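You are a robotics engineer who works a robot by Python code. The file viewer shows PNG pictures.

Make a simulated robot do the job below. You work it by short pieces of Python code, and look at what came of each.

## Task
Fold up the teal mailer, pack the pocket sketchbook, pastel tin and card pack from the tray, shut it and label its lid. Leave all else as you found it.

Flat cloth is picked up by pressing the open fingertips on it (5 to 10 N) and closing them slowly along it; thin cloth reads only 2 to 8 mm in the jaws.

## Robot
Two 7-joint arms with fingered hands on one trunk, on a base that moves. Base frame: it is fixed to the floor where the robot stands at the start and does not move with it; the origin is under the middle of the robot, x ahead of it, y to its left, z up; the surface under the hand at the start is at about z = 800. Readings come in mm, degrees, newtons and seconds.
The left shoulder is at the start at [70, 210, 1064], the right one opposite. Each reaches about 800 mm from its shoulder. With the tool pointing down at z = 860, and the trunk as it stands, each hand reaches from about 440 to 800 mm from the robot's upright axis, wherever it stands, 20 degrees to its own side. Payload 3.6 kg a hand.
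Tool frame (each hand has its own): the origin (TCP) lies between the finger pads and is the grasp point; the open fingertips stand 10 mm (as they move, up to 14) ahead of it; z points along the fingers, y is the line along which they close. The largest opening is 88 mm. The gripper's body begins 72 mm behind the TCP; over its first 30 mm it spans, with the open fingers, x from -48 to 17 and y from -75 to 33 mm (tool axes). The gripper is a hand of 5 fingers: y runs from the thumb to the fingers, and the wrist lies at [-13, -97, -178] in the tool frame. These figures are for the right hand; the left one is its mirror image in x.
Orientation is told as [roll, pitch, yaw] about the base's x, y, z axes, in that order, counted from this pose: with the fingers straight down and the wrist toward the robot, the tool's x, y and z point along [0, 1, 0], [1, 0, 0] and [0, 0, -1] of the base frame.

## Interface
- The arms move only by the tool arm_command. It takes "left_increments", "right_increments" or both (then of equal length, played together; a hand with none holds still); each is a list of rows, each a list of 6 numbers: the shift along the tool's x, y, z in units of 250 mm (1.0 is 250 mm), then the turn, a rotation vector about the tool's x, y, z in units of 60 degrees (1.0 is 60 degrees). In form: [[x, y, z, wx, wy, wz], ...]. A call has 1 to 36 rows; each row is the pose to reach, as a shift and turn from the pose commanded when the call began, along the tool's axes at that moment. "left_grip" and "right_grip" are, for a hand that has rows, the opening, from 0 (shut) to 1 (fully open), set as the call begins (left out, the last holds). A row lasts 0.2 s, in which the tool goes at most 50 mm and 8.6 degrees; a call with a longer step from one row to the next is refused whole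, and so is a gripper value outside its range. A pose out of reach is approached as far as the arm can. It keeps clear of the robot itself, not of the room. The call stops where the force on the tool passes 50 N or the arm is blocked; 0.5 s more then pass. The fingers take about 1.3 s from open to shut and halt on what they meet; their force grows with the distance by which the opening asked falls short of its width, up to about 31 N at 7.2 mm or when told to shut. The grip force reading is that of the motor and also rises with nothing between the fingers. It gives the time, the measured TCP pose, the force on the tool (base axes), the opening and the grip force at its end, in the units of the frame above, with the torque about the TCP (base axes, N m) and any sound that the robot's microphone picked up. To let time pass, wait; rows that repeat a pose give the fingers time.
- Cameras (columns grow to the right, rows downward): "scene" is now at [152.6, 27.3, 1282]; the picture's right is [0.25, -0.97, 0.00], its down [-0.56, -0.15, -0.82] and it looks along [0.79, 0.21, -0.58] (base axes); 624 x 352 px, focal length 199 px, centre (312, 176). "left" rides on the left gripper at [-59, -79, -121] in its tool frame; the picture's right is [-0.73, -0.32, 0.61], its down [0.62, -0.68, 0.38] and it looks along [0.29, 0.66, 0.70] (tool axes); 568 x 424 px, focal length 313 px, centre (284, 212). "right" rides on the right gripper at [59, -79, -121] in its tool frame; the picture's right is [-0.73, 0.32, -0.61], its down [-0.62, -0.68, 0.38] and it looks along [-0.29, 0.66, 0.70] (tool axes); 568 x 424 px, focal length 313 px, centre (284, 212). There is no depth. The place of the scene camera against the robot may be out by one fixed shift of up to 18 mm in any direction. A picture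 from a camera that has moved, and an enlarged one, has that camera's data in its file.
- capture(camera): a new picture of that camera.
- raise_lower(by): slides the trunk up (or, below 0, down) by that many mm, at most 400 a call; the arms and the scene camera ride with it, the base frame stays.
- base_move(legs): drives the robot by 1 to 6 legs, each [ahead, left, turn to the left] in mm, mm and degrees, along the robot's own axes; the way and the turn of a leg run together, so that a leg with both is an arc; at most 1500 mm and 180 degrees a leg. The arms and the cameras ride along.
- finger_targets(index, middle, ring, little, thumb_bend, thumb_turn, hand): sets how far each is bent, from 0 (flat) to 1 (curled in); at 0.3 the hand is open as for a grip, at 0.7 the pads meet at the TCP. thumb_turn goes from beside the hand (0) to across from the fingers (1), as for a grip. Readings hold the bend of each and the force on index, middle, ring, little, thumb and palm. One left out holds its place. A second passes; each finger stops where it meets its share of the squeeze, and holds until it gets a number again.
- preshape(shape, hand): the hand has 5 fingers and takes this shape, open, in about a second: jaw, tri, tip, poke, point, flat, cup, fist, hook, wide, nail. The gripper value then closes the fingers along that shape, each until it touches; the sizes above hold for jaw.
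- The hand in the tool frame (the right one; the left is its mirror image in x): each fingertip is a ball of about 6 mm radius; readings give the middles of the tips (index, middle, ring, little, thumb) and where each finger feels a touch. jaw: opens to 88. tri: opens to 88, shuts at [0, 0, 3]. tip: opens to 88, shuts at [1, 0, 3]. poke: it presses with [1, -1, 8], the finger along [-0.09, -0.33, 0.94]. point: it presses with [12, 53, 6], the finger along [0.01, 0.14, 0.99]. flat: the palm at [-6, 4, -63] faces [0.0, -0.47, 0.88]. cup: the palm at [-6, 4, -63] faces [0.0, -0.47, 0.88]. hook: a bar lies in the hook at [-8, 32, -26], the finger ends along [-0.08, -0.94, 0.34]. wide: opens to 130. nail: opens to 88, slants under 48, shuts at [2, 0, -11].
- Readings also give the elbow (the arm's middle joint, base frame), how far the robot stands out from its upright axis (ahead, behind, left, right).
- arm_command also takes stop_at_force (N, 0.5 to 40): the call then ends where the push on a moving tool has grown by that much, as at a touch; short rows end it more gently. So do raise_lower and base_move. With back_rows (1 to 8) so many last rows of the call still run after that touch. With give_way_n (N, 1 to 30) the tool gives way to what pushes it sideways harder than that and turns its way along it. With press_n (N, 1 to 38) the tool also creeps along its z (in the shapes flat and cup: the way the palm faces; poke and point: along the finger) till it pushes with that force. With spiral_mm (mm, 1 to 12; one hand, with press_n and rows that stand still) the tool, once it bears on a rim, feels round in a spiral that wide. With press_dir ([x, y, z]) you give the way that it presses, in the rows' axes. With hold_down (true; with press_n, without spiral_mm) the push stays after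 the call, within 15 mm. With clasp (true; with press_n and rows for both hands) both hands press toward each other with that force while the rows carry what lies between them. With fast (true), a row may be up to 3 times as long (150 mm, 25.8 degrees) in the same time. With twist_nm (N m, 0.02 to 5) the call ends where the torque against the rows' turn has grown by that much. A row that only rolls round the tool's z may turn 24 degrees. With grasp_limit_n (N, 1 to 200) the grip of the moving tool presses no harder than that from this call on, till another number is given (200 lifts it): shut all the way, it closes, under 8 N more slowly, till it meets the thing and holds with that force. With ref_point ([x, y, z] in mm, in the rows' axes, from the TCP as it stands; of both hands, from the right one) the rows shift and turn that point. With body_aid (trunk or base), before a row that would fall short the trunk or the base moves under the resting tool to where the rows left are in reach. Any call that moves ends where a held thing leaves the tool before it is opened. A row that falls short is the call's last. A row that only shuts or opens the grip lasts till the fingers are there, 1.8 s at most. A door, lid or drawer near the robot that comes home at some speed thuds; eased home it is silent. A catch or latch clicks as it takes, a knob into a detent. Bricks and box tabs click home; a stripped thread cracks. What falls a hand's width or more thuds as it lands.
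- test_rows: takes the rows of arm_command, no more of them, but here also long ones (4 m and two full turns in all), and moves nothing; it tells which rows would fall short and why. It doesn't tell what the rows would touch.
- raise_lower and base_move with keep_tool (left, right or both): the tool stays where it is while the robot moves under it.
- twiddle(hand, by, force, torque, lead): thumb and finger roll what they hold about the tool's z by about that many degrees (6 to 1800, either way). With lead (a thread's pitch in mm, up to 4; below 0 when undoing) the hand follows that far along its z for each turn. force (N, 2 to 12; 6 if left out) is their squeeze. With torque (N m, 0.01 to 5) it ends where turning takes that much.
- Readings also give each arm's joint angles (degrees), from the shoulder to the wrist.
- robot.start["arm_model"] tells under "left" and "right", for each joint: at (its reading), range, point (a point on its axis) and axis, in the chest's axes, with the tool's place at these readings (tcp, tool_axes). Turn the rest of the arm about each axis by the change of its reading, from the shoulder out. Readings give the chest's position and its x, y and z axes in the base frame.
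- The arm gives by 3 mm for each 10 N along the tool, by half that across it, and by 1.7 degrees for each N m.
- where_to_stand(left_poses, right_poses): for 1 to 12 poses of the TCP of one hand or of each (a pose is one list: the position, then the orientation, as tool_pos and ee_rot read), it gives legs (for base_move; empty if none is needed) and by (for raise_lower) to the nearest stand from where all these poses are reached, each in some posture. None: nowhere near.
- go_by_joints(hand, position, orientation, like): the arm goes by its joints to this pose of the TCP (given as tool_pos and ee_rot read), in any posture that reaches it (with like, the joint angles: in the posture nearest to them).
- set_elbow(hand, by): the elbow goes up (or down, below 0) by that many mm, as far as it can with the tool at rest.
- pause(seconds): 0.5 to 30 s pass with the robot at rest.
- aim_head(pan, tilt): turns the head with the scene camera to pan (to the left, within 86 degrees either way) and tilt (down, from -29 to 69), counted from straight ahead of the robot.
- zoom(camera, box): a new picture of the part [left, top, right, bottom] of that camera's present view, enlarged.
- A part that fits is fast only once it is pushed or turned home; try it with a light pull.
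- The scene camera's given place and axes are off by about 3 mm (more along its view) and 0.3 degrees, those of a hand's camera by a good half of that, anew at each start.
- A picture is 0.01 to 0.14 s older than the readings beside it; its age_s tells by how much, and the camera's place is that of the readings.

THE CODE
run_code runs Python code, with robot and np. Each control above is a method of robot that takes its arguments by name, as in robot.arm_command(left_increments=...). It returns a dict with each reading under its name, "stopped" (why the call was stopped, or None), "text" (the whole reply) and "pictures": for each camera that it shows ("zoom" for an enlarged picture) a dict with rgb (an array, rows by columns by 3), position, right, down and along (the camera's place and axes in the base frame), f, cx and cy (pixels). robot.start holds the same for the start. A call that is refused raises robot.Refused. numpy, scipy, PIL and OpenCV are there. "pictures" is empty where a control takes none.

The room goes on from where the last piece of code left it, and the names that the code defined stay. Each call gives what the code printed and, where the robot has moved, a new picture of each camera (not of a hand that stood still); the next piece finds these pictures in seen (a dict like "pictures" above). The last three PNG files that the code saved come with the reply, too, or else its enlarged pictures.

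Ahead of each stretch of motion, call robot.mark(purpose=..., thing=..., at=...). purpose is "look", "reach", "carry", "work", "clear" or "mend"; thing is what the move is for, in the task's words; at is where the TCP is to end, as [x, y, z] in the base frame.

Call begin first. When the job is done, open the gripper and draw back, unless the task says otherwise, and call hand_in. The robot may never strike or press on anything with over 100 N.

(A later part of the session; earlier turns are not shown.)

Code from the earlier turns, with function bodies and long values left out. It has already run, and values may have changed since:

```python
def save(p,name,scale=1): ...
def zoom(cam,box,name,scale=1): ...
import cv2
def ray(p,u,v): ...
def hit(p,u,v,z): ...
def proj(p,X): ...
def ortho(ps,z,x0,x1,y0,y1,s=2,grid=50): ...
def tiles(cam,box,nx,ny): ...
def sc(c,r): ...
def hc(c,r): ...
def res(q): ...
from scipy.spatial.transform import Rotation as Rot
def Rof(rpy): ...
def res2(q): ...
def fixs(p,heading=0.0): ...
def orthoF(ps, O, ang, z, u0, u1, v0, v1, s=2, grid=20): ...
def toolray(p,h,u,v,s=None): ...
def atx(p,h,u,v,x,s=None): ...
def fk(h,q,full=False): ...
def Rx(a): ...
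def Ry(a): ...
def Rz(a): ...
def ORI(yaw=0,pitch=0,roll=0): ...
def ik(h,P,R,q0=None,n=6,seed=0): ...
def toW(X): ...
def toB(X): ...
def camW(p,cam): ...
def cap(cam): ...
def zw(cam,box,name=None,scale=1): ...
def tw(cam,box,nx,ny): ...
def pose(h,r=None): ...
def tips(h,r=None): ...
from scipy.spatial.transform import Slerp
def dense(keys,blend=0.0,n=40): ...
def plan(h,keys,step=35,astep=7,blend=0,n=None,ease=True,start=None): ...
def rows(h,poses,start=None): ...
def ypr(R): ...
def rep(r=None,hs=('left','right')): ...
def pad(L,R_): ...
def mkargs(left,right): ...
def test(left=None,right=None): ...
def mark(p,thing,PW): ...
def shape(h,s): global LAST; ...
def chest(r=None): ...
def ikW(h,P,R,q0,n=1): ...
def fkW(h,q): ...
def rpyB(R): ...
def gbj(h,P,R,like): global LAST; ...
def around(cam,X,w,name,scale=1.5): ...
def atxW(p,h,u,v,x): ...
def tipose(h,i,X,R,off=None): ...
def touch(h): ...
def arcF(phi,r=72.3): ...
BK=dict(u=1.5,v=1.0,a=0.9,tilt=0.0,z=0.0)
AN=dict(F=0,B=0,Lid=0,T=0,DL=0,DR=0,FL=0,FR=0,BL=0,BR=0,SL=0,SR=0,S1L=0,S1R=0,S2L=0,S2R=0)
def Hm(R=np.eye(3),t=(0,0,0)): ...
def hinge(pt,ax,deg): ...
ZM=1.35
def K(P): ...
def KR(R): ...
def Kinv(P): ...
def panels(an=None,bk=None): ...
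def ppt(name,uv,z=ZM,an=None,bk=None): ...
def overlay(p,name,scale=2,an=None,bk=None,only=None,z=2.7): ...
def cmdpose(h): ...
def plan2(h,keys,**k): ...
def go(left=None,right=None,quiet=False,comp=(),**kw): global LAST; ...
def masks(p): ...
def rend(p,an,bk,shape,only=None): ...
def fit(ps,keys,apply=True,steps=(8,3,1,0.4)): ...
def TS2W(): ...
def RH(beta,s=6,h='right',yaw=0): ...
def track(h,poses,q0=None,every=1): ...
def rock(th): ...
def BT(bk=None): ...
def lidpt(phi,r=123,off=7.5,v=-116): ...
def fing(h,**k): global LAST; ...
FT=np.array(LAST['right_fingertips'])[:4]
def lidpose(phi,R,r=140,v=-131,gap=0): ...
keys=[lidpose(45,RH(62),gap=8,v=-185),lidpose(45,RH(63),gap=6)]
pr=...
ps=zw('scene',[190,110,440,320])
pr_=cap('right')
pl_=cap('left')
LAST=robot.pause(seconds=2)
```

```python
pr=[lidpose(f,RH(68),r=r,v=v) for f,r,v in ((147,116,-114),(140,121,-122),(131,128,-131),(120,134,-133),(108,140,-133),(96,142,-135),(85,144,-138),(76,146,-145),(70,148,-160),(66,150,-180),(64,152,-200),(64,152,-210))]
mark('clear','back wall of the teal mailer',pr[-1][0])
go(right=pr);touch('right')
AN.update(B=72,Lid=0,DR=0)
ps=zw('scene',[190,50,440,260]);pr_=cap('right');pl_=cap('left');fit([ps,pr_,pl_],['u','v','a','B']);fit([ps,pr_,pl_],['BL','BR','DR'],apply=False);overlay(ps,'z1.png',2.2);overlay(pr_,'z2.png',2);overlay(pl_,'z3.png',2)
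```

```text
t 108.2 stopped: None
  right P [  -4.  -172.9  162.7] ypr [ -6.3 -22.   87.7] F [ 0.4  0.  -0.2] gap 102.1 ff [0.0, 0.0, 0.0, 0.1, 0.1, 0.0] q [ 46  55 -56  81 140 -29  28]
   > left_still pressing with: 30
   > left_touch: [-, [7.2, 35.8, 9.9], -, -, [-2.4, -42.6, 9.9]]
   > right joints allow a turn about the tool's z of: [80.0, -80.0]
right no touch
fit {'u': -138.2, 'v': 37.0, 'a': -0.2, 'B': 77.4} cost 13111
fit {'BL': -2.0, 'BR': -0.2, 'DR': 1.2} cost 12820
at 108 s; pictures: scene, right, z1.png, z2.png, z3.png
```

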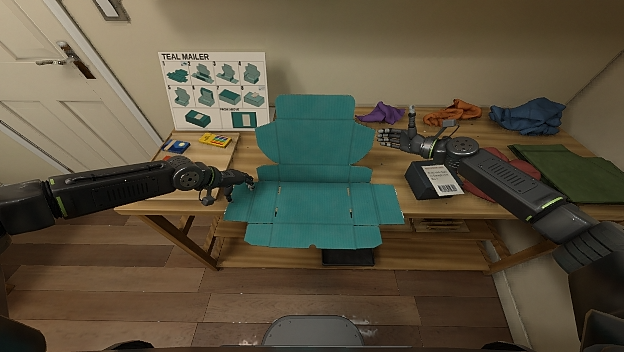

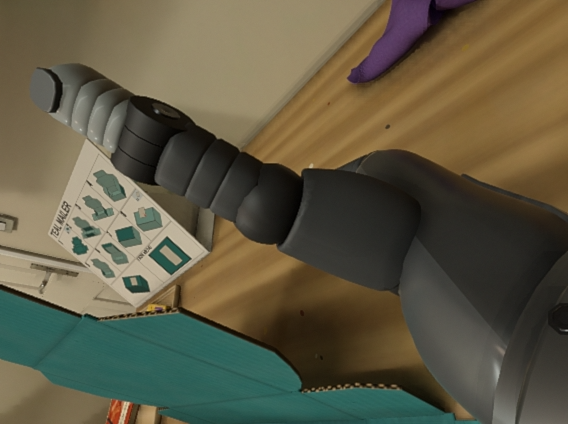

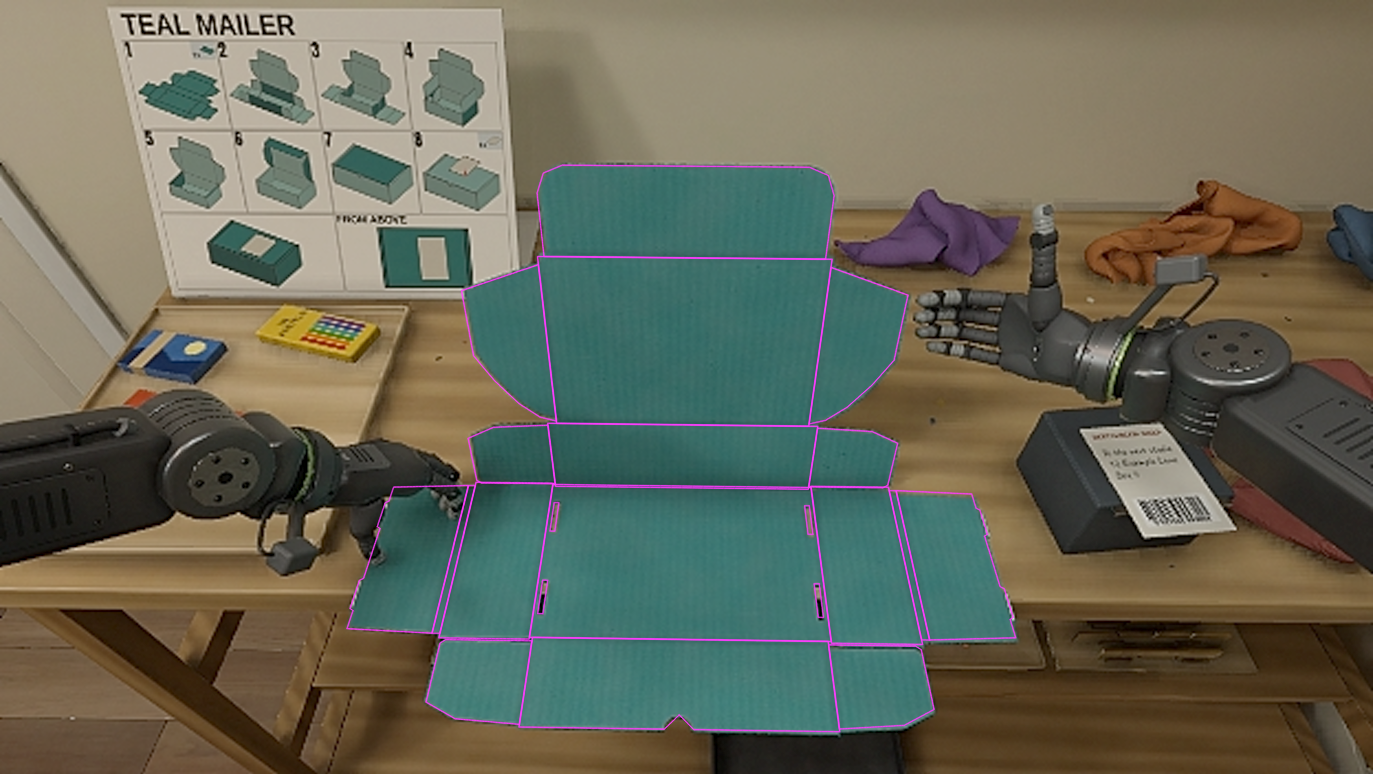

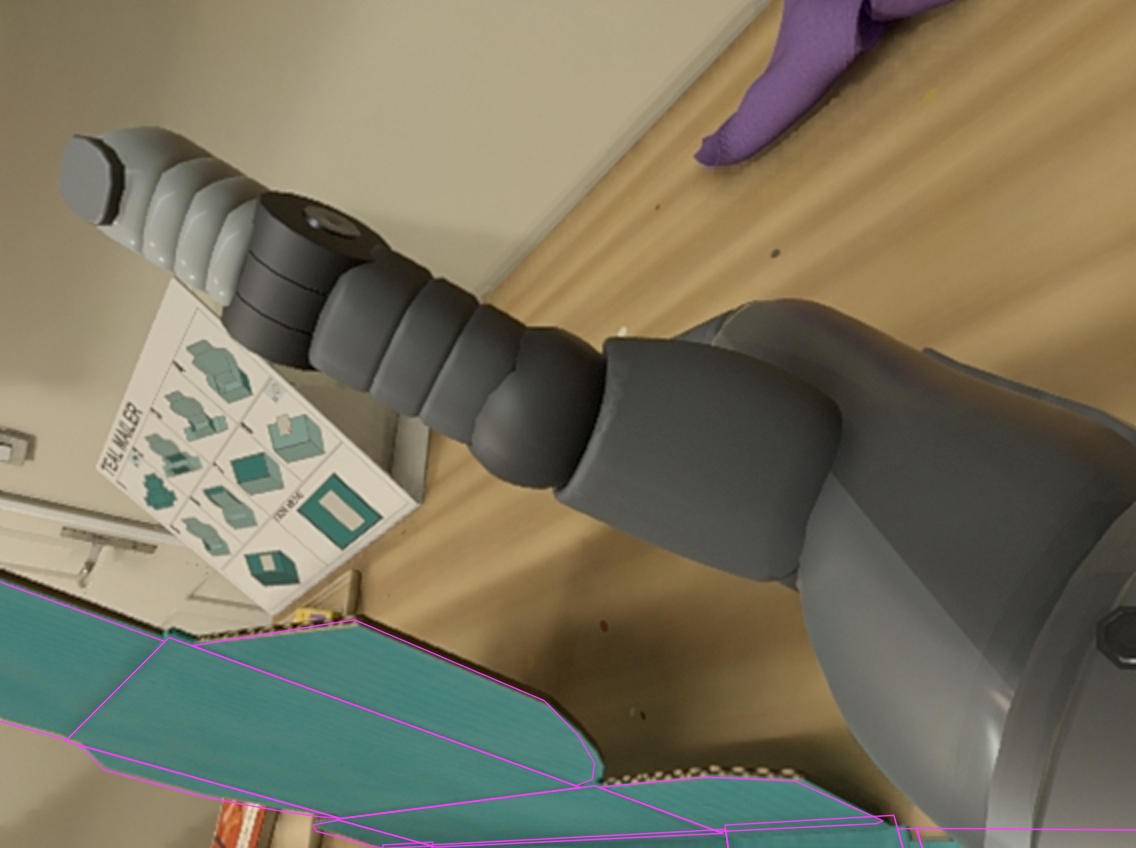

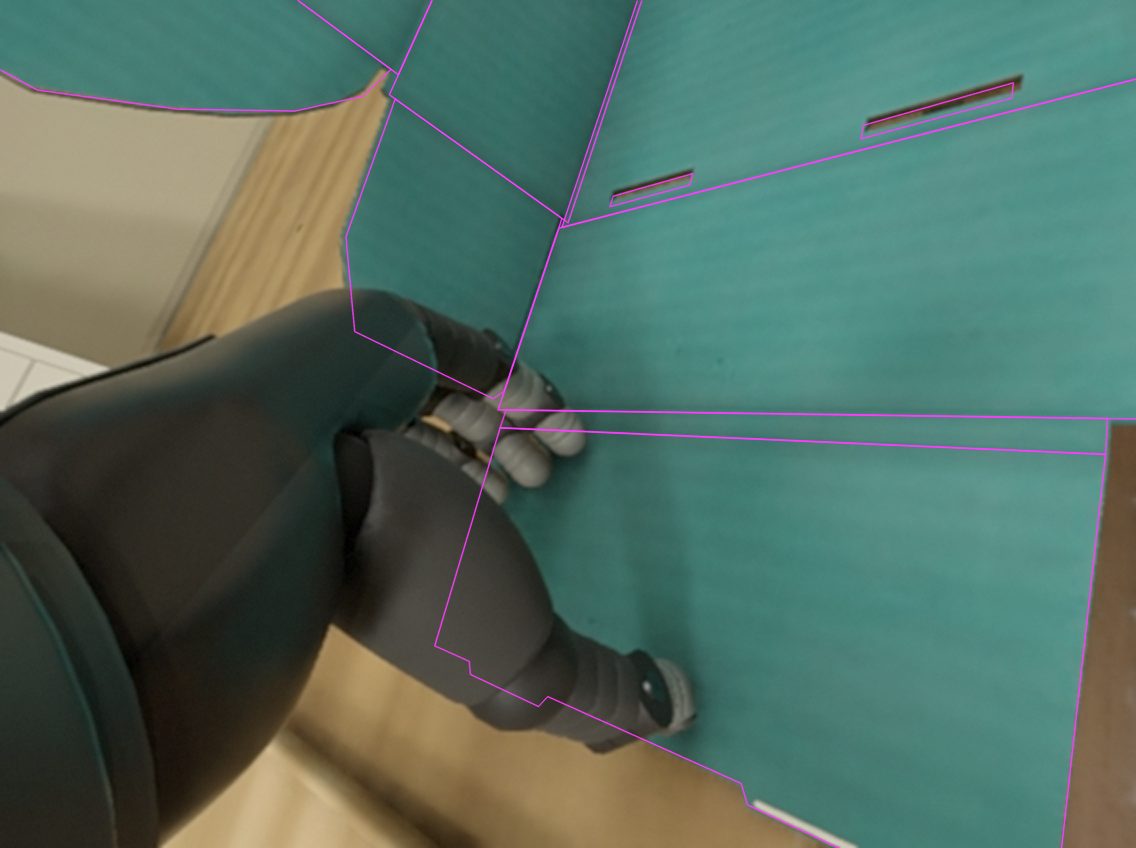

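```python
BK.update(u=-139,v=37.5,a=-0.4)
MCP=np.array([[5,25,-65],[-9,26,-66],[-23,23,-66],[-37,19,-68.]])
def hand_spheres(h,ft=None):
    m=np.array([1,1,1.]) if h=='right' else np.array([-1,1,1.])
    ft=np.array(LAST[h+'_fingertips'] if ft is None else ft,float)*m;S=[]
    for i in range(4):
        A=MCP[i];B=ft[i];L=np.linalg.norm(B-A);full=[71,73,70,58][i];d=(B-A)/L;n=np.array([0,d[2],-d[1]])
        bul=np.sqrt(max(full**2-L**2,0))*0.45
        for t in np.linspace(0,1,7): S.append((A+(B-A)*t+n*bul*np.sin(np.pi*t),8.5-2.7*t,'f%d'%i if t<1 else 'tip%d'%i))
    A=np.array([2,-19,-72.]);B=ft[4];L=np.linalg.norm(B-A);d=(B-A)/L;n=-np.array([0,d[2],-d[1]]);bul=np.sqrt(max(79**2-L**2,0))*0.42
    for t,r in zip(np.linspace(0,1,8),(14,15,13,9,8,8,7.5,6.8)): S.append((A+(B-A)*t+n*bul*np.sin(np.pi*t**1.5),r,'th' if t<1 else 'tip4'))
    for x in (3,-15,-34):
        for t in (0,0.25,0.5,0.75): S.append((np.array([x,20,-69.])*(1-t)+np.array([-13+(x+15)*0.5,-45,-110])*t,12+4*t,'palm'))
    S+=[(np.array([-13,-48,-113.]),27,'flange'),(np.array([-13,-70,-143.]),36,'flange'),(np.array([-13,-97,-178.]),52,'wrist'),(np.array([61,-85,-128.]),22,'cam'),(np.array([35,-75,-135.]),12,'cam')]
    return np.array([s[0] for s in S])*m,np.array([s[1] for s in S]),[s[2] for s in S]
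def polydist(X,T,pl):
    Y=(X-T[:3,3])@T[:3,:3];pl=np.array(pl,np.float32)
    d2=np.array([max(0,-cv2.pointPolygonTest(pl.reshape(-1,1,2),(float(y[0]),float(y[1])),True)) for y in Y])
    return np.hypot(d2,np.maximum(np.abs(Y[:,2]-ZM)-1.35,0))
def boxdist(X,c,half,ang=0):
    Y=np.abs((X-c)@Rz(ang))-half;return np.linalg.norm(np.maximum(Y,0),axis=1)+np.minimum(Y.max(1),0)
OBS={'disp':([-71,-354,36],[56,60,36],6),'label':([-98,-359,72],[58,38,0.5],6),'table':([120,0,-20],[300,1200,20],0),'tray':([30,505,7],[172,152,7],0),'card':([270,440,150],[50,215,150],0),'cloth':([-50,-560,35],[120,130,35],0)}
def world_spheres(h,P,R,ft=None,elbow=None):
    S,r,nm=hand_spheres(h,ft);X=P+S@R.T
    if elbow is not None:
        W=P+R@np.array([-13 if h=='right' else 13,-97,-178.]);E=np.array([W+(elbow-W)*t for t in (0.2,0.4,0.6,0.8,1)])
        X=np.vstack([X,E]);r=np.r_[r,[42,44,46,48,55]];nm=nm+['forearm']*5
    return X,r,nm
def clear(h,P,R,ft=None,an=None,other=None,elbow=None,thr=8,bk=None):
    X,r,nm=world_spheres(h,P,R,ft,elbow);out=[]
    def add(k,d):
        seen_=set()
        for i in np.argsort(d):
            if d[i]>thr or len(seen_)>=3: break
            if nm[i] not in seen_: seen_.add(nm[i]);out.append('%s-%s %.0f'%(k,nm[i],d[i]))
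    for k,(T,pl) in panels(an,bk).items():
        if not k.startswith('slot') and not k.startswith('S1'): add(k,polydist(X,T,pl)-r)
    for k,(c,hf,a_) in OBS.items(): add(k,boxdist(X,np.array(c),np.array(hf),a_)-r)
    if other is not None:
        X2,r2,n2=other;D=np.linalg.norm(X[:,None]-X2[None],axis=2)-r[:,None]-r2[None]
        i,j=np.unravel_index(D.argmin(),D.shape)
        if D[i,j]<thr+12: out.append('OTHER %s-%s %.0f'%(nm[i],n2[j],D[i,j]))
    return out
def cur_spheres(h): return world_spheres(h,*pose(h),elbow=toW(LAST[h+'_elbow']))
def check(h,poses,ft=None,ans=None,other='cur',every=1,thr=8,q0=None):
    o=cur_spheres('left' if h=='right' else 'right') if isinstance(other,str) else other
    q=np.array(LAST[h+'_joint angles']) if q0 is None else q0
    for i,(P,R) in enumerate(poses):
        if i%every and i!=len(poses)-1: continue
        q,e,el=ikW(h,P,R,q)
        print(i,P.round(0),'q',q.astype(int),'ERR %.0f'%e if e>1 else '',clear(h,P,R,ft,ans[i] if ans else None,o,el,thr))
    return q
FT_NAIL=np.array([[1.2,22.7,-10.6],[-6.2,-2.9,-39.9],[-21.5,-6.0,-46.1],[-31.6,-6.5,-51.8],[0.6,-24.0,-10.9]])
FT_SHUT=np.array([[5.3,7.9,3.0],[-8.9,7.4,2.7],[-23.2,8.7,0.9],[-36.6,10.1,-9.9],[0.3,-8.5,1.9]])
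MIR=np.array([-1,1,1.])
def sflap(s,psi,r,off,u,gam=0):
    # point at radius r on the outer side of the roll-over flap, in blank coordinates; s=-1 right, +1 left
    n='L' if s>0 else 'R';an=dict(AN);an.update({'S'+n:gam,'S1'+n:psi/2,'S2'+n:psi/2})
    return ppt('S2'+n,(u,s*(202.5+r)),-off,an),an
RLo=KR(ORI(-80,28));holdL=tipose('left',4,K([15,-146,10]),RLo,FT_SHUT[4]*MIR)
pl=plan('left',[(pose('left')[0]+[0,0,40],pose('left')[1]),(holdL[0]+[0,20,35],RLo),(holdL[0]+[0,0,6],RLo)],blend=30)
qL=check('left',pl,FT_SHUT*MIR,every=3)
oL=world_spheres('left',*holdL,FT_SHUT*MIR,ikW('left',*holdL,qL)[2])
seq=[];ans=[]
for psi,r,u,yw,p in ((0,90,-63,70,25),(0,60,-63,70,25),(20,60,-63,70,25),(45,60,-58,72,25),(70,60,-50,75,22),(90,60,-45,78,18),(110,60,-45,78,15)):
    X,an=sflap(-1,psi,r,7,u);seq.append(tipose('right',4,X,KR(ORI(yw,p)),FT_NAIL[4]));ans.append(an)
check('right',seq,FT_NAIL,ans,oL,q0=[60,45,-75,100,80,-50,-30])
```

```text
0 [-120.  272.   30.] q [ 60  64 -81 102  79 -37 -11]  []
3 [-121.  184.   51.] q [ 52  55 -69 105  77 -41 -12]  []
6 [-122.   86.   51.] q [ 50  43 -68 102  76 -39 -18]  []
9 [-123.  -13.   51.] q [ 47  29 -66  93  80 -37 -30]  []
12 [-124. -107.   34.] q [ 48  14 -69  77  93 -34 -50]  []
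13 [-124. -115.   22.] q [ 45  11 -65  74  90 -35 -52]  ['SR-tip4 6']
0 [-194. -230.   -7.] q [ 14  68 -43  94 137 -44 -95]  ['S2R-tip0 4']
1 [-194. -200.   -7.] q [  6  60 -29  97 121 -46 -84]  ['S2R-th -3', 'S2R-tip4 0', 'S2R-tip0 4']
2 [-194. -199.   15.] q [  2  57 -19 101 114 -51 -76]  ['S2R-tip4 0', 'S2R-th 2']
3 [-190. -188.   41.] q [  6  59 -22 103 115 -51 -73]  ['S2R-tip4 0', 'S2R-th 7']
4 [-183. -167.   57.] q [ 18  62 -34 105 113 -50 -67]  ['S2R-tip4 0']
5 [-179. -146.   63.] q [ 32  62 -48 106 110 -49 -61]  ['S2R-tip4 0']
6 [-179. -124.   62.] q [ 39  61 -57 109 104 -46 -53]  ['S2R-tip4 0', 'OTHER f2-palm 13']
at 108 s; pictures: none, as the robot has not moved
```

```python
def thumbpose(h,psi,r,u,yw,p,gam=0,off=7,ft=FT_NAIL):
    s=-1 if h=='right' else 1
    X,an=sflap(s,psi,r,off,u,gam);return tipose(h,4,X,KR(ORI(-s*yw,p)),ft[4]*(MIR if h=='left' else 1)),an
p0=thumbpose('right',0,88,-63,70,28,off=11)[0]
pr=plan('right',[(np.array([-90,-215,150.]),Slerp([0,1],Rot.from_matrix([pose('right')[1],p0[1]]))(0.45).as_matrix()),(p0[0]+[0,-3,55],p0[1]),p0],blend=30,astep=8)
pl=plan('left',[(pose('left')[0]+[0,0,40],pose('left')[1]),(holdL[0]+[0,20,35],RLo),(holdL[0]+[0,0,7],RLo)],blend=30,n=len(pr))
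check('right',pr,FT_NAIL,None,oL,every=2);test(pl,pr)
```

```text
0 [ -11. -176.  162.] q [ 34  48 -34  80 120 -39  34]  []
2 [ -37. -189.  158.] q [ 26  43 -18  81 112 -51  21]  []
4 [ -63. -202.  154.] q [ 24  46 -16  83 116 -54   3]  []
6 [ -89. -214.  148.] q [ 22  50 -16  85 121 -57 -13]  []
8 [-115. -219.  125.] q [ 18  53 -16  87 124 -58 -31]  []
10 [-140. -223.  100.] q [ 13  56 -16  91 125 -58 -47]  []
12 [-166. -227.   74.] q [  6  58 -14  95 124 -58 -63]  []
14 [-192. -230.   40.] q [ -1  59 -12  98 122 -56 -80]  []
16 [-194. -228.   -9.] q [  0  54 -16  92 120 -56 -88]  ['S2R-tip0 2']
TEST every row is in reach
left fingertips at the last pose, as now bent (base frame): [[473.0, 75.0, 826.0], [487.0, 74.0, 826.0], [501.0, 73.0, 829.0], [515.0, 77.0, 839.0], [483.0, 139.0, 792.0]]
right fingertips at the last pose, as now bent (base frame): [[393.0, 40.0, 801.0], [405.0, 32.0, 801.0], [416.0, 24.0, 804.0], [424.0, 13.0, 814.0], [280.0, 23.0, 827.0]]
at 108 s; pictures: scene
```

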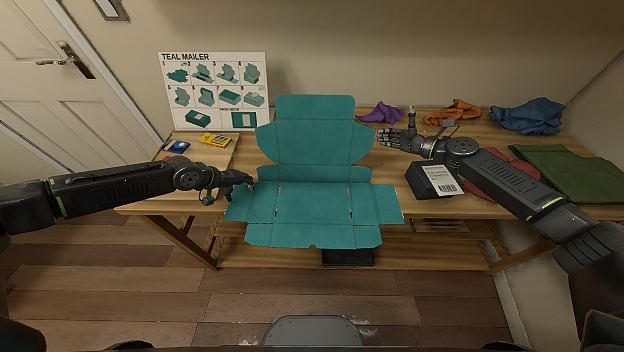

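```python
p0=thumbpose('right',0,88,-63,70,33,off=10)[0]
pr=plan('right',[(np.array([-90,-215,150.]),Slerp([0,1],Rot.from_matrix([pose('right')[1],p0[1]]))(0.45).as_matrix()),(p0[0]+[0,-3,55],p0[1]),p0],blend=30,astep=8)
pl=plan('left',[(pose('left')[0]+[0,0,45],pose('left')[1]),(holdL[0]+[0,20,40],RLo),(holdL[0]+[0,0,7],RLo)],blend=30,n=len(pr))
check('right',pr[-1:],FT_NAIL,None,oL,thr=15,q0=[0,54,-16,92,120,-56,-88])
mark('reach','right flap of the teal mailer',p0[0])
shape('right','nail')
go(pl,pr,left_grip=0.04,right_grip=0.4,comp=['left'])
go(left=[(holdL[0]+[0,0,1],RLo)]*4,press_n=24,press_dir=[float(x) for x in RLo.T@np.array([0,0,-1.])],hold_down=True);touch('left')
print(Kinv(tips('right')).round(1),Kinv(tips('left')).round(1))
ps=zw('scene',[190,50,440,260]);pr_=cap('right');pl_=cap('left');fit([ps,pr_],['u','v','a','B']);overlay(ps,'z1.png',2.2);overlay(pr_,'z2.png',2)
```

```text
0 [-194. -228.   -6.] q [ -2  52 -13  89 125 -59 -93]  ['S2R-tip0 7', 'S2R-tip4 13', 'table-tip0 13']
t 114.2 stopped: None
  left P [-120.6 -112.8   22.4] ypr [-79.8  28.   -0.6] F [ 0.8 -0.2  0.2] gap 6.6 ff [0.0, 0.0, 0.1, 0.1, 0.0, 0.0] q [ 57  15 -84  76 108 -23 -54]
  right P [-194.6 -231.2   -4.7] ypr [69.5 33.1  0.5] F [ 0.5 -0.2 -0.1] gap 34.2 ff [0.0, 0.0, 0.1, 0.0, 0.0, 0.0] q [  0  58 -20  90 133 -55 -97]
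   > left joints allow a turn about the tool's z of: [70.0, 0.0]
   > right joints allow a turn about the tool's z of: [70.0, -110.0]
t 115.6 stopped: None
  left P [-122.8 -113.4   10.2] ypr [-80.3  28.5   0.1] F [ 0.1  5.2 19.4] gap 6.6 ff [0.0, 0.0, 0.0, 0.0, 20.0, 0.0] q [ 54  14 -82  73 108 -24 -58]
   > left_mean force: [1.27, 4.63, 14.38]
   > left_still pressing with: 24
   > left_touch: [-, -, -, -, [-1.6, -1.0, 6.5]]
   > right_mean force: [0.29, -0.07, -0.01]
   > left joints allow a turn about the tool's z of: [70.0, 0.0]
  touch left 4 [-124.  -115.9    4. ] rel tip [-1.  -2.6 -6.5]
[[ -49.  -253.8   16.7]
 [ -54.8 -292.3   26.5]
 [ -44.3 -303.    31.3]
 [ -36.1 -309.9   35.3]
 [ -63.1 -290.3   -7.7]] [[  13.9 -161.1   11.9]
 [  27.7 -157.5   11.2]
 [  41.2 -155.3   14.7]
 [  53.8 -149.6   23.7]
 [  17.  -150.7   10.6]]
fit {'u': -140.8, 'v': 34.1, 'a': -0.5, 'B': 76.3} cost 6968
at 116 s; pictures: scene, right, left, z1.png, z2.png
```

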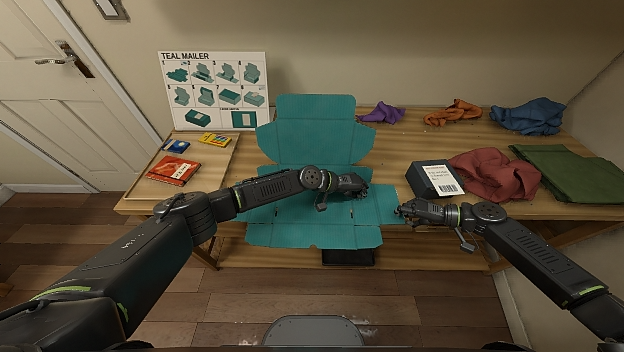

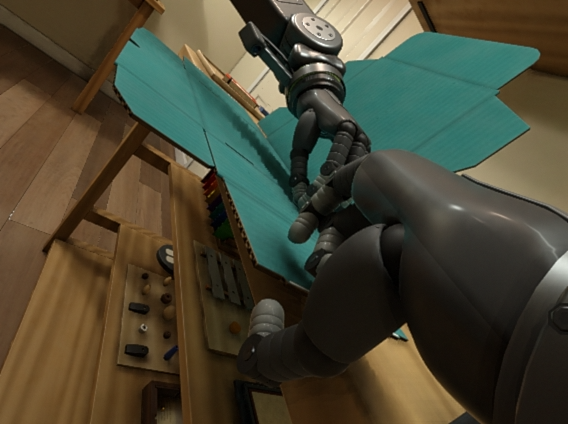

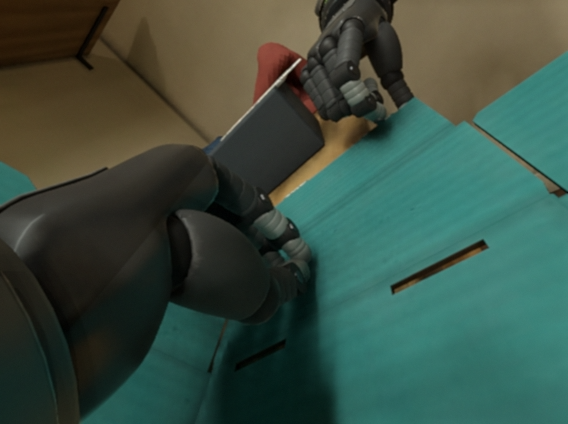

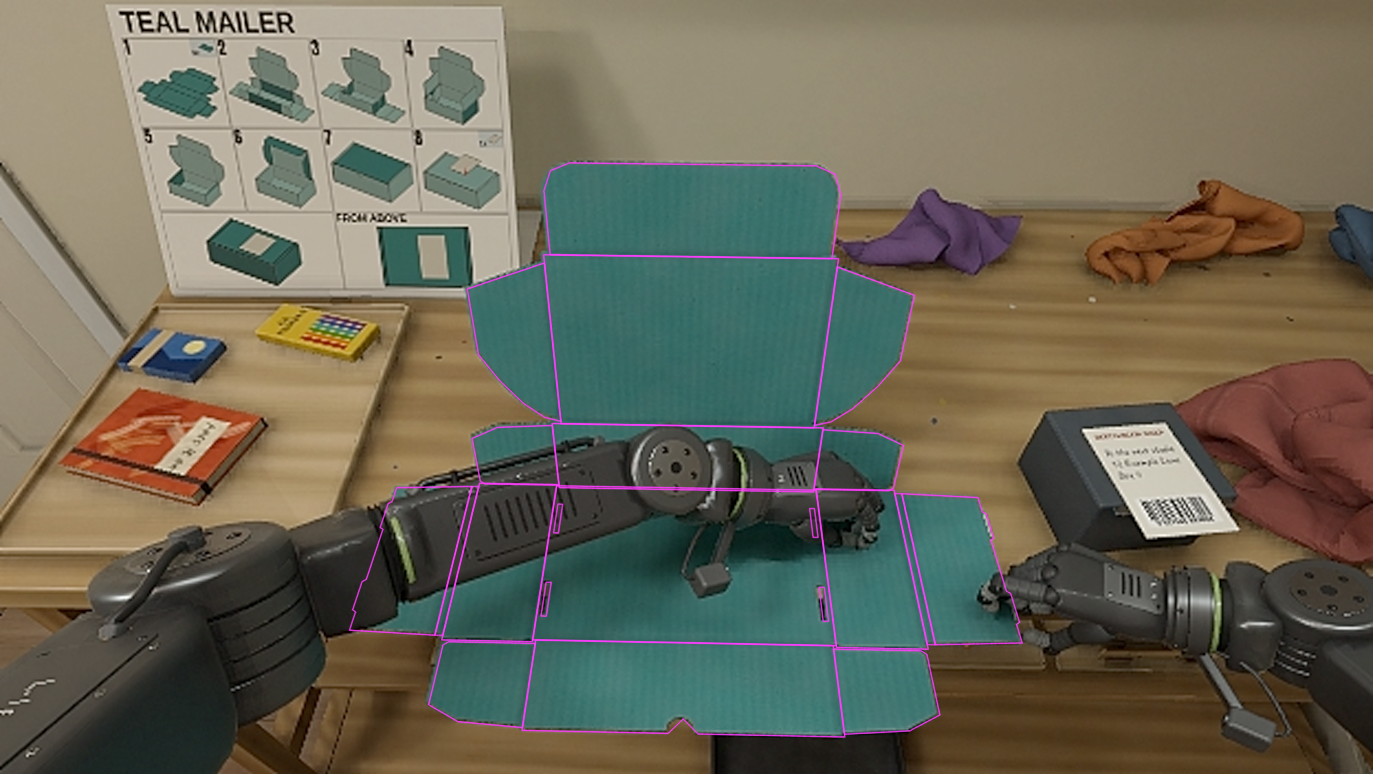

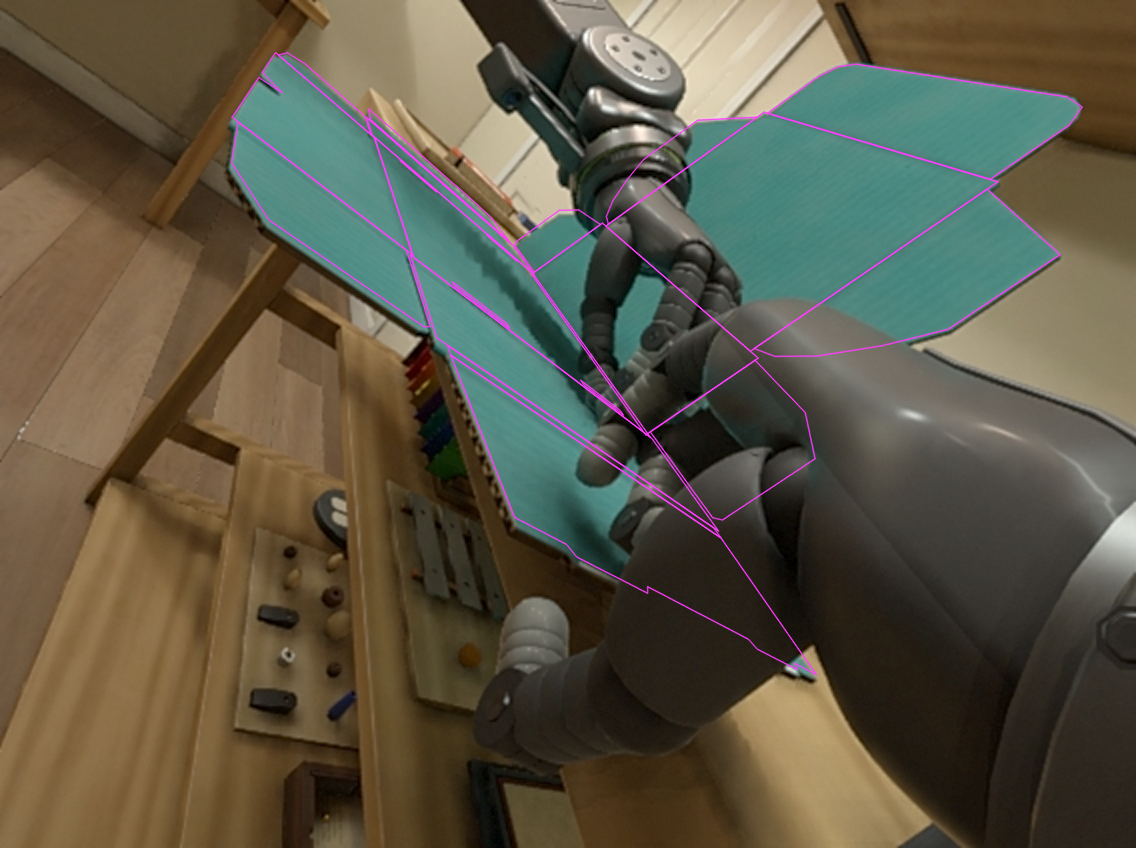

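```python
spec=[(0,76,-63,70,33,10),(0,61,-63,70,33,9.5),(4,60,-63,70,33,8),(14,60,-63,70,32,7.5),(28,60,-62,71,30,7.5),(43,60,-60,72,28,7.5),(58,60,-57,74,26,7.5),(73,60,-54,76,24,7.5),(88,60,-51,77,22,7.5),(101,60,-50,78,20,7.5),(110,60,-50,78,20,7.5),(113,60,-50,78,20,7.5)]
sa=[thumbpose('right',a_,b_,c_,d_,e_,off=f_) for a_,b_,c_,d_,e_,f_ in spec];pr=[s[0] for s in sa]
check('right',pr,None,[s[1] for s in sa],every=3);print(clear('left',*pose('left'),an=sa[-1][1],thr=12))
test(right=pr)
mark('work','crease the right flap',pr[-1][0])
go(right=pr+pr[-1:]*3);touch('right');rep(hs=['left'])
AN.update(S1R=55,S2R=55)
ps=zw('scene',[300,140,440,240]);pr_=cap('right');pl_=cap('left');fit([ps,pr_,pl_],['S1R','S2R','SR']);overlay(ps,'z1.png',2);overlay(pr_,'z2.png',2);overlay(pl_,'z3.png',2)
```

```text
0 [-197. -220.   -6.] q [ -3  51 -12  91 123 -58 -92]  ['S2R-tip4 4', 'S2R-tip0 6']
3 [-196. -204.   12.] q [ -3  52 -12  97 120 -55 -86]  ['S2R-tip4 0', 'S2R-th 2']
6 [-192. -181.   51.] q [  7  60 -22 105 117 -52 -73]  ['S2R-tip4 -0']
9 [-186. -137.   65.] q [ 27  62 -43 109 110 -48 -61]  ['S2R-tip4 -0']
11 [-186. -124.   63.] q [ 28  61 -45 109 108 -47 -59]  ['S2R-tip4 -0']
['base-th 8', 'SR-tip4 1', 'SR-tip1 3', 'SR-th 3', 'table-tip4 4', 'table-tip1 5', 'table-th 6']
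TEST every row is in reach
right fingertips at the last pose, as now bent (base frame): [[424.0, 132.0, 879.0], [416.0, 98.0, 897.0], [426.0, 87.0, 903.0], [433.0, 79.0, 908.0], [404.0, 92.0, 864.0]]
t 118.8 stopped: None
  right P [-186.  -123.2   62.4] ypr [77.3 20.  -0.3] F [-1.3 -1.8  0. ] gap 35.1 ff [0.0, 0.1, 0.0, 0.0, 1.5, 0.0] q [ 24  59 -40 110 104 -49 -57]
   > left_mean force: [3.59, -3.45, 24.52]
   > left_still pressing with: 24
   > left_touch: [-, -, -, -, [-3.8, -5.6, 8.2]]
   > right_mean force: [-0.5, -1.4, -0.45]
   > right_touch: [-, -, -, -, [5.9, -20.4, -6.2]]
   > right joints allow a turn about the tool's z of: [90.0, -150.0]
  touch right 4 [-196.5 -142.6   61.2] rel tip [-3.2  6.2 -4.9]
t 118.8 stopped: None
  left P [-122.3 -117.3   12.4] ypr [-80.7  28.6   0.3] F [ 5.3 -3.7 24.5] gap 10.7 ff [0.0, 0.0, 0.0, 0.1, 24.2, 0.1] q [ 54  13 -82  73 108 -24 -58]
   > left_mean force: [3.59, -3.45, 24.52]
   > left_still pressing with: 24
   > left_touch: [-, -, -, -, [-3.8, -5.6, 8.2]]
   > right_mean force: [-0.5, -1.4, -0.45]
   > right_touch: [-, -, -, -, [5.9, -20.4, -6.2]]
   > right joints allow a turn about the tool's z of: [90.0, -150.0]
fit {'S1R': 55.0, 'S2R': 55.0, 'SR': -0.4} cost 11641
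at 119 s; pictures: scene, right, left, z1.png, z2.png, z3.png
```

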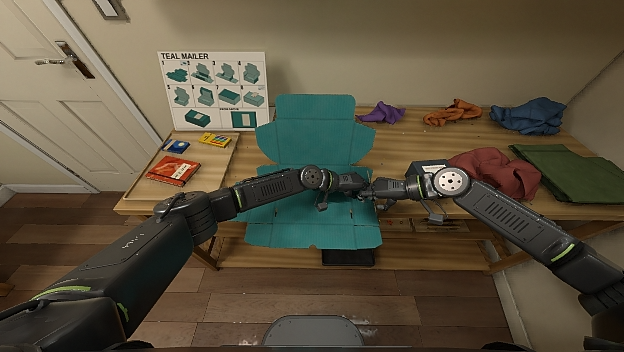

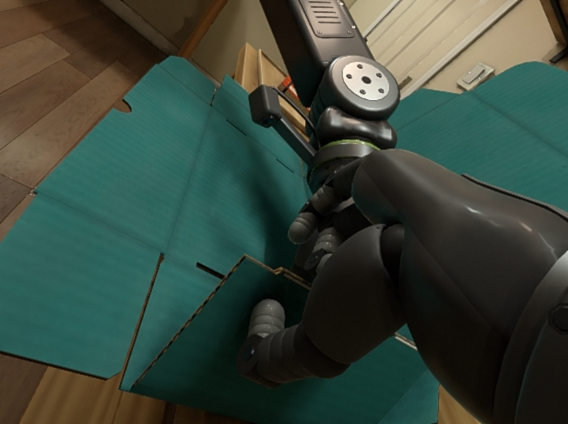

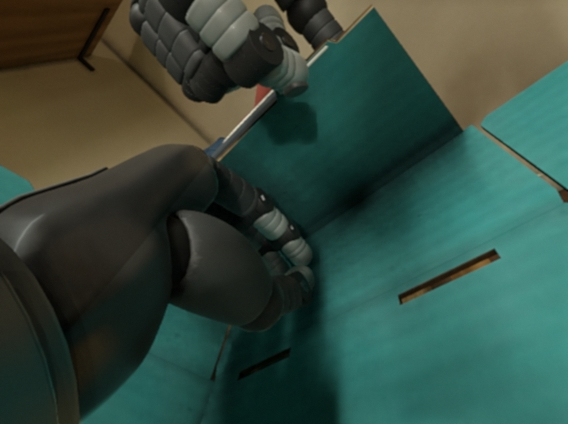

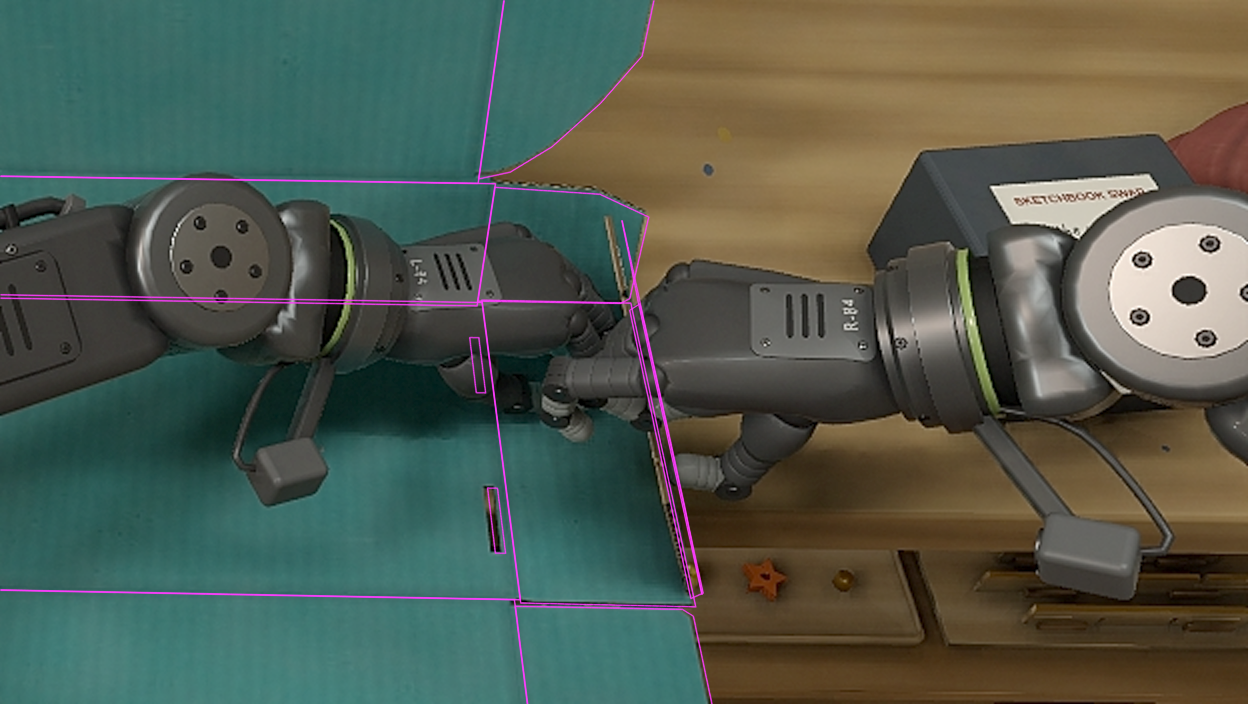

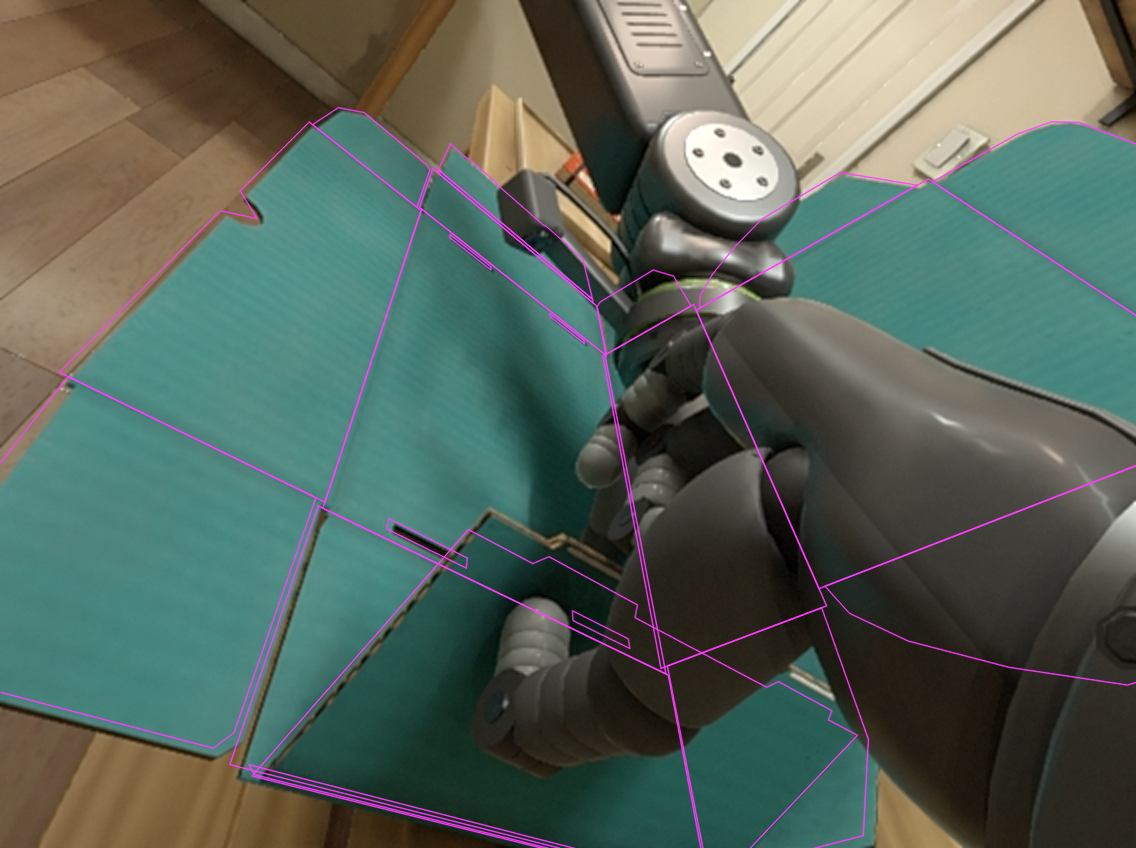

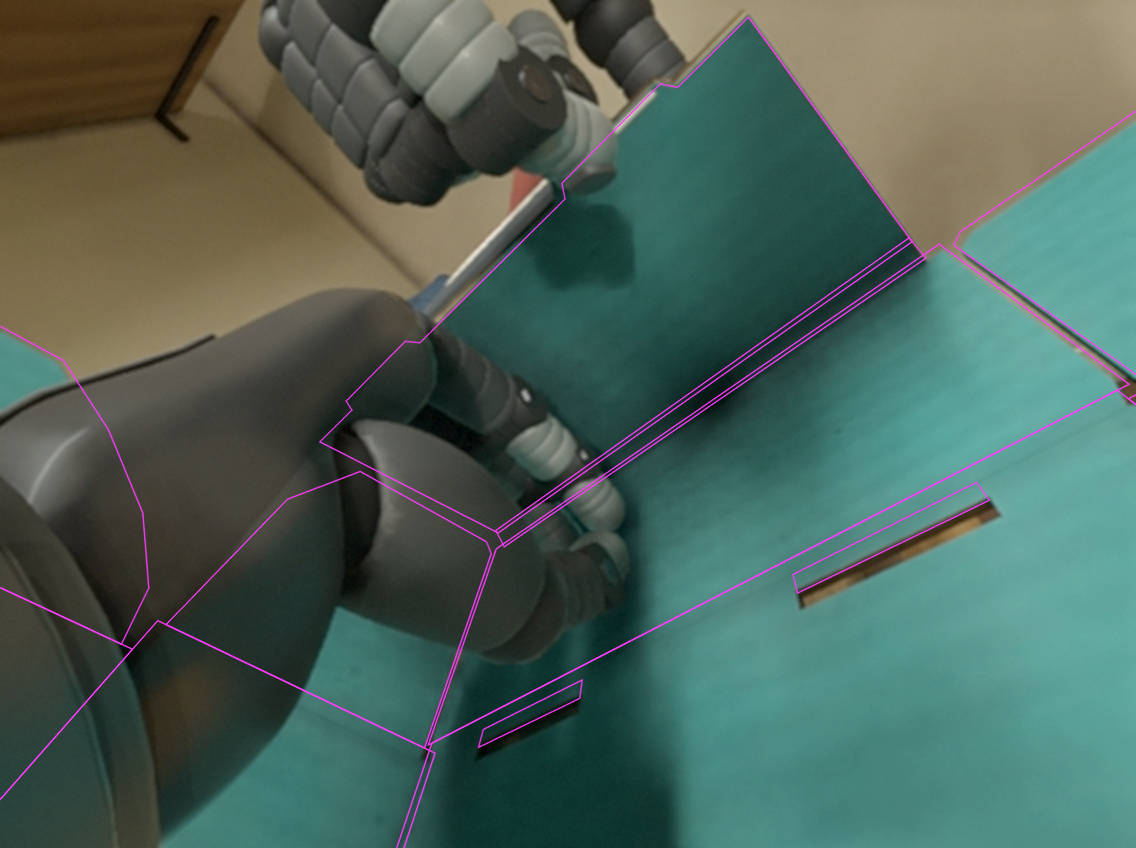

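```python
spec=[(105,60,-50,78,20,7.5),(90,60,-52,76,21,7.5),(73,61,-56,73,22,7.5),(57,63,-62,69,23,7.5),(46,68,-70,65,24,9),(42,82,-84,60,24,12)]
pr=[thumbpose('right',a_,b_,c_,d_,e_,off=f_)[0] for a_,b_,c_,d_,e_,f_ in spec]
pr+=[(pr[-1][0]+[-20,3,10],KR(ORI(55,25)))]
AN.update(S1R=28,S2R=28)
check('right',pr[-3:])
mark('clear','right flap of the teal mailer',pr[-1][0])
go(right=pr)
ps=zw('scene',[190,50,440,260]);pr_=cap('right');pl_=cap('left');fit([ps,pr_,pl_],['u','v','a','S1R']);overlay(ps,'z1.png',2.2);overlay(pl_,'z3.png',2)
def wallpose(phi,r,v,yw,p,off=7.5):
    an=dict(AN,F=phi);return tipose('right',4,ppt('F',(-79-r,v),-off+1.35,an),KR(ORI(yw,p)),FT_NAIL[4]),an
RLb=KR(ORI(-78,8));holdB=tipose('left',4,K([8,28,10]),RLb,FT_SHUT[4]*MIR)
oL=world_spheres('left',*holdB,FT_SHUT*MIR,ikW('left',*holdB,LAST['left_joint angles'])[2])
specF=[(0,88,-85,40,33,11),(0,65,-85,40,33,10.5),(5,64,-85,40,33,8.5),(15,63,-85,40,32,8.5),(28,63,-85,40,30,8.5),(42,62,-85,40,28,8.5),(57,62,-85,40,25,8.5),(72,62,-85,40,22,8.5),(87,62,-85,40,20,8.5),(102,62,-85,40,18,8.5),(116,62,-85,40,16,8.5),(128,62,-85,40,15,8.5),(138,62,-85,40,14,8.5),(145,62,-85,40,14,8.5),(149,62,-85,40,14,8.5)]
sa=[wallpose(*s) for s in specF];check('right',[s[0] for s in sa],None,[s[1] for s in sa],oL,every=2)
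for f in (60,90,120,148): print(f,clear('left',*holdB,FT_SHUT*MIR,dict(AN,F=f),thr=14))
```

```text
0 [-201. -198.   45.] q [ -5  62 -13 110 110 -44 -66]  []
1 [-213. -215.   48.] q [-16  60  -1 114 106 -43 -62]  ['S2R-tip0 1']
2 [-233. -212.   58.] q [-26  53  10 122  97 -44 -54]  []
t 120.9 stopped: None
  right P [-234.4 -209.2   57.5] ypr [54.7 25.1 -0.1] F [-0.  -0.6  0.5] gap 34.1 ff [0.0, 0.1, 0.1, 0.0, 0.1, 0.0] q [-27  84  -9 122 146 -15 -90]
   > left_still pressing with: 24
   > left_touch: [-, -, -, -, [-4.1, -4.3, 7.5]]
   > right joints allow a turn about the tool's z of: [40.0, -210.0]
fit {'u': -139.9, 'v': 34.1, 'a': -0.7, 'S1R': 28.6} cost 12843
0 [-287.  -33.   -6.] q [ 16  57 -79 129 131  37 -93]  ['F-tip0 7']
2 [-264.  -33.    2.] q [ 28  57 -87 129 134  39 -90]  ['F-th -0', 'F-tip4 1']
4 [-259.  -33.   26.] q [ 40  58 -96 134 145  44 -94]  ['F-tip4 1', 'F-th 3']
6 [-240.  -33.   49.] q [  62   57 -110  136  160   48  -94]  ['F-tip4 1', 'F-th 7']
8 [-211.  -34.   61.] q [  98   40 -142  134  164   50  -67]  ['F-tip4 1']
10 [-180.  -34.   57.] q [ 104   34 -147  127  164   43  -58] ERR 7 ['F-tip4 0']
12 [-159.  -34.   44.] q [ 104   32 -147  121  164   38  -56] ERR 9 ['F-tip4 0']
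14 [-151.  -35.   36.] q [ 103   31 -147  118  164   37  -55] ERR 7 ['F-tip4 0']
60 ['base-tip4 0', 'base-tip0 3', 'base-tip1 3', 'table-tip4 3', 'table-tip0 5', 'table-tip1 6']
90 ['base-tip4 0', 'base-tip0 3', 'base-tip1 3', 'table-tip4 3', 'table-tip0 5', 'table-tip1 6']
120 ['base-tip4 0', 'base-tip0 3', 'base-tip1 3', 'table-tip4 3', 'table-tip0 5', 'table-tip1 6']
148 ['base-tip4 0', 'base-tip0 3', 'base-tip1 3', 'F-th 12', 'table-tip4 3', 'table-tip0 5', 'table-tip1 6']
at 121 s; pictures: scene, right, z1.png, z3.png
```

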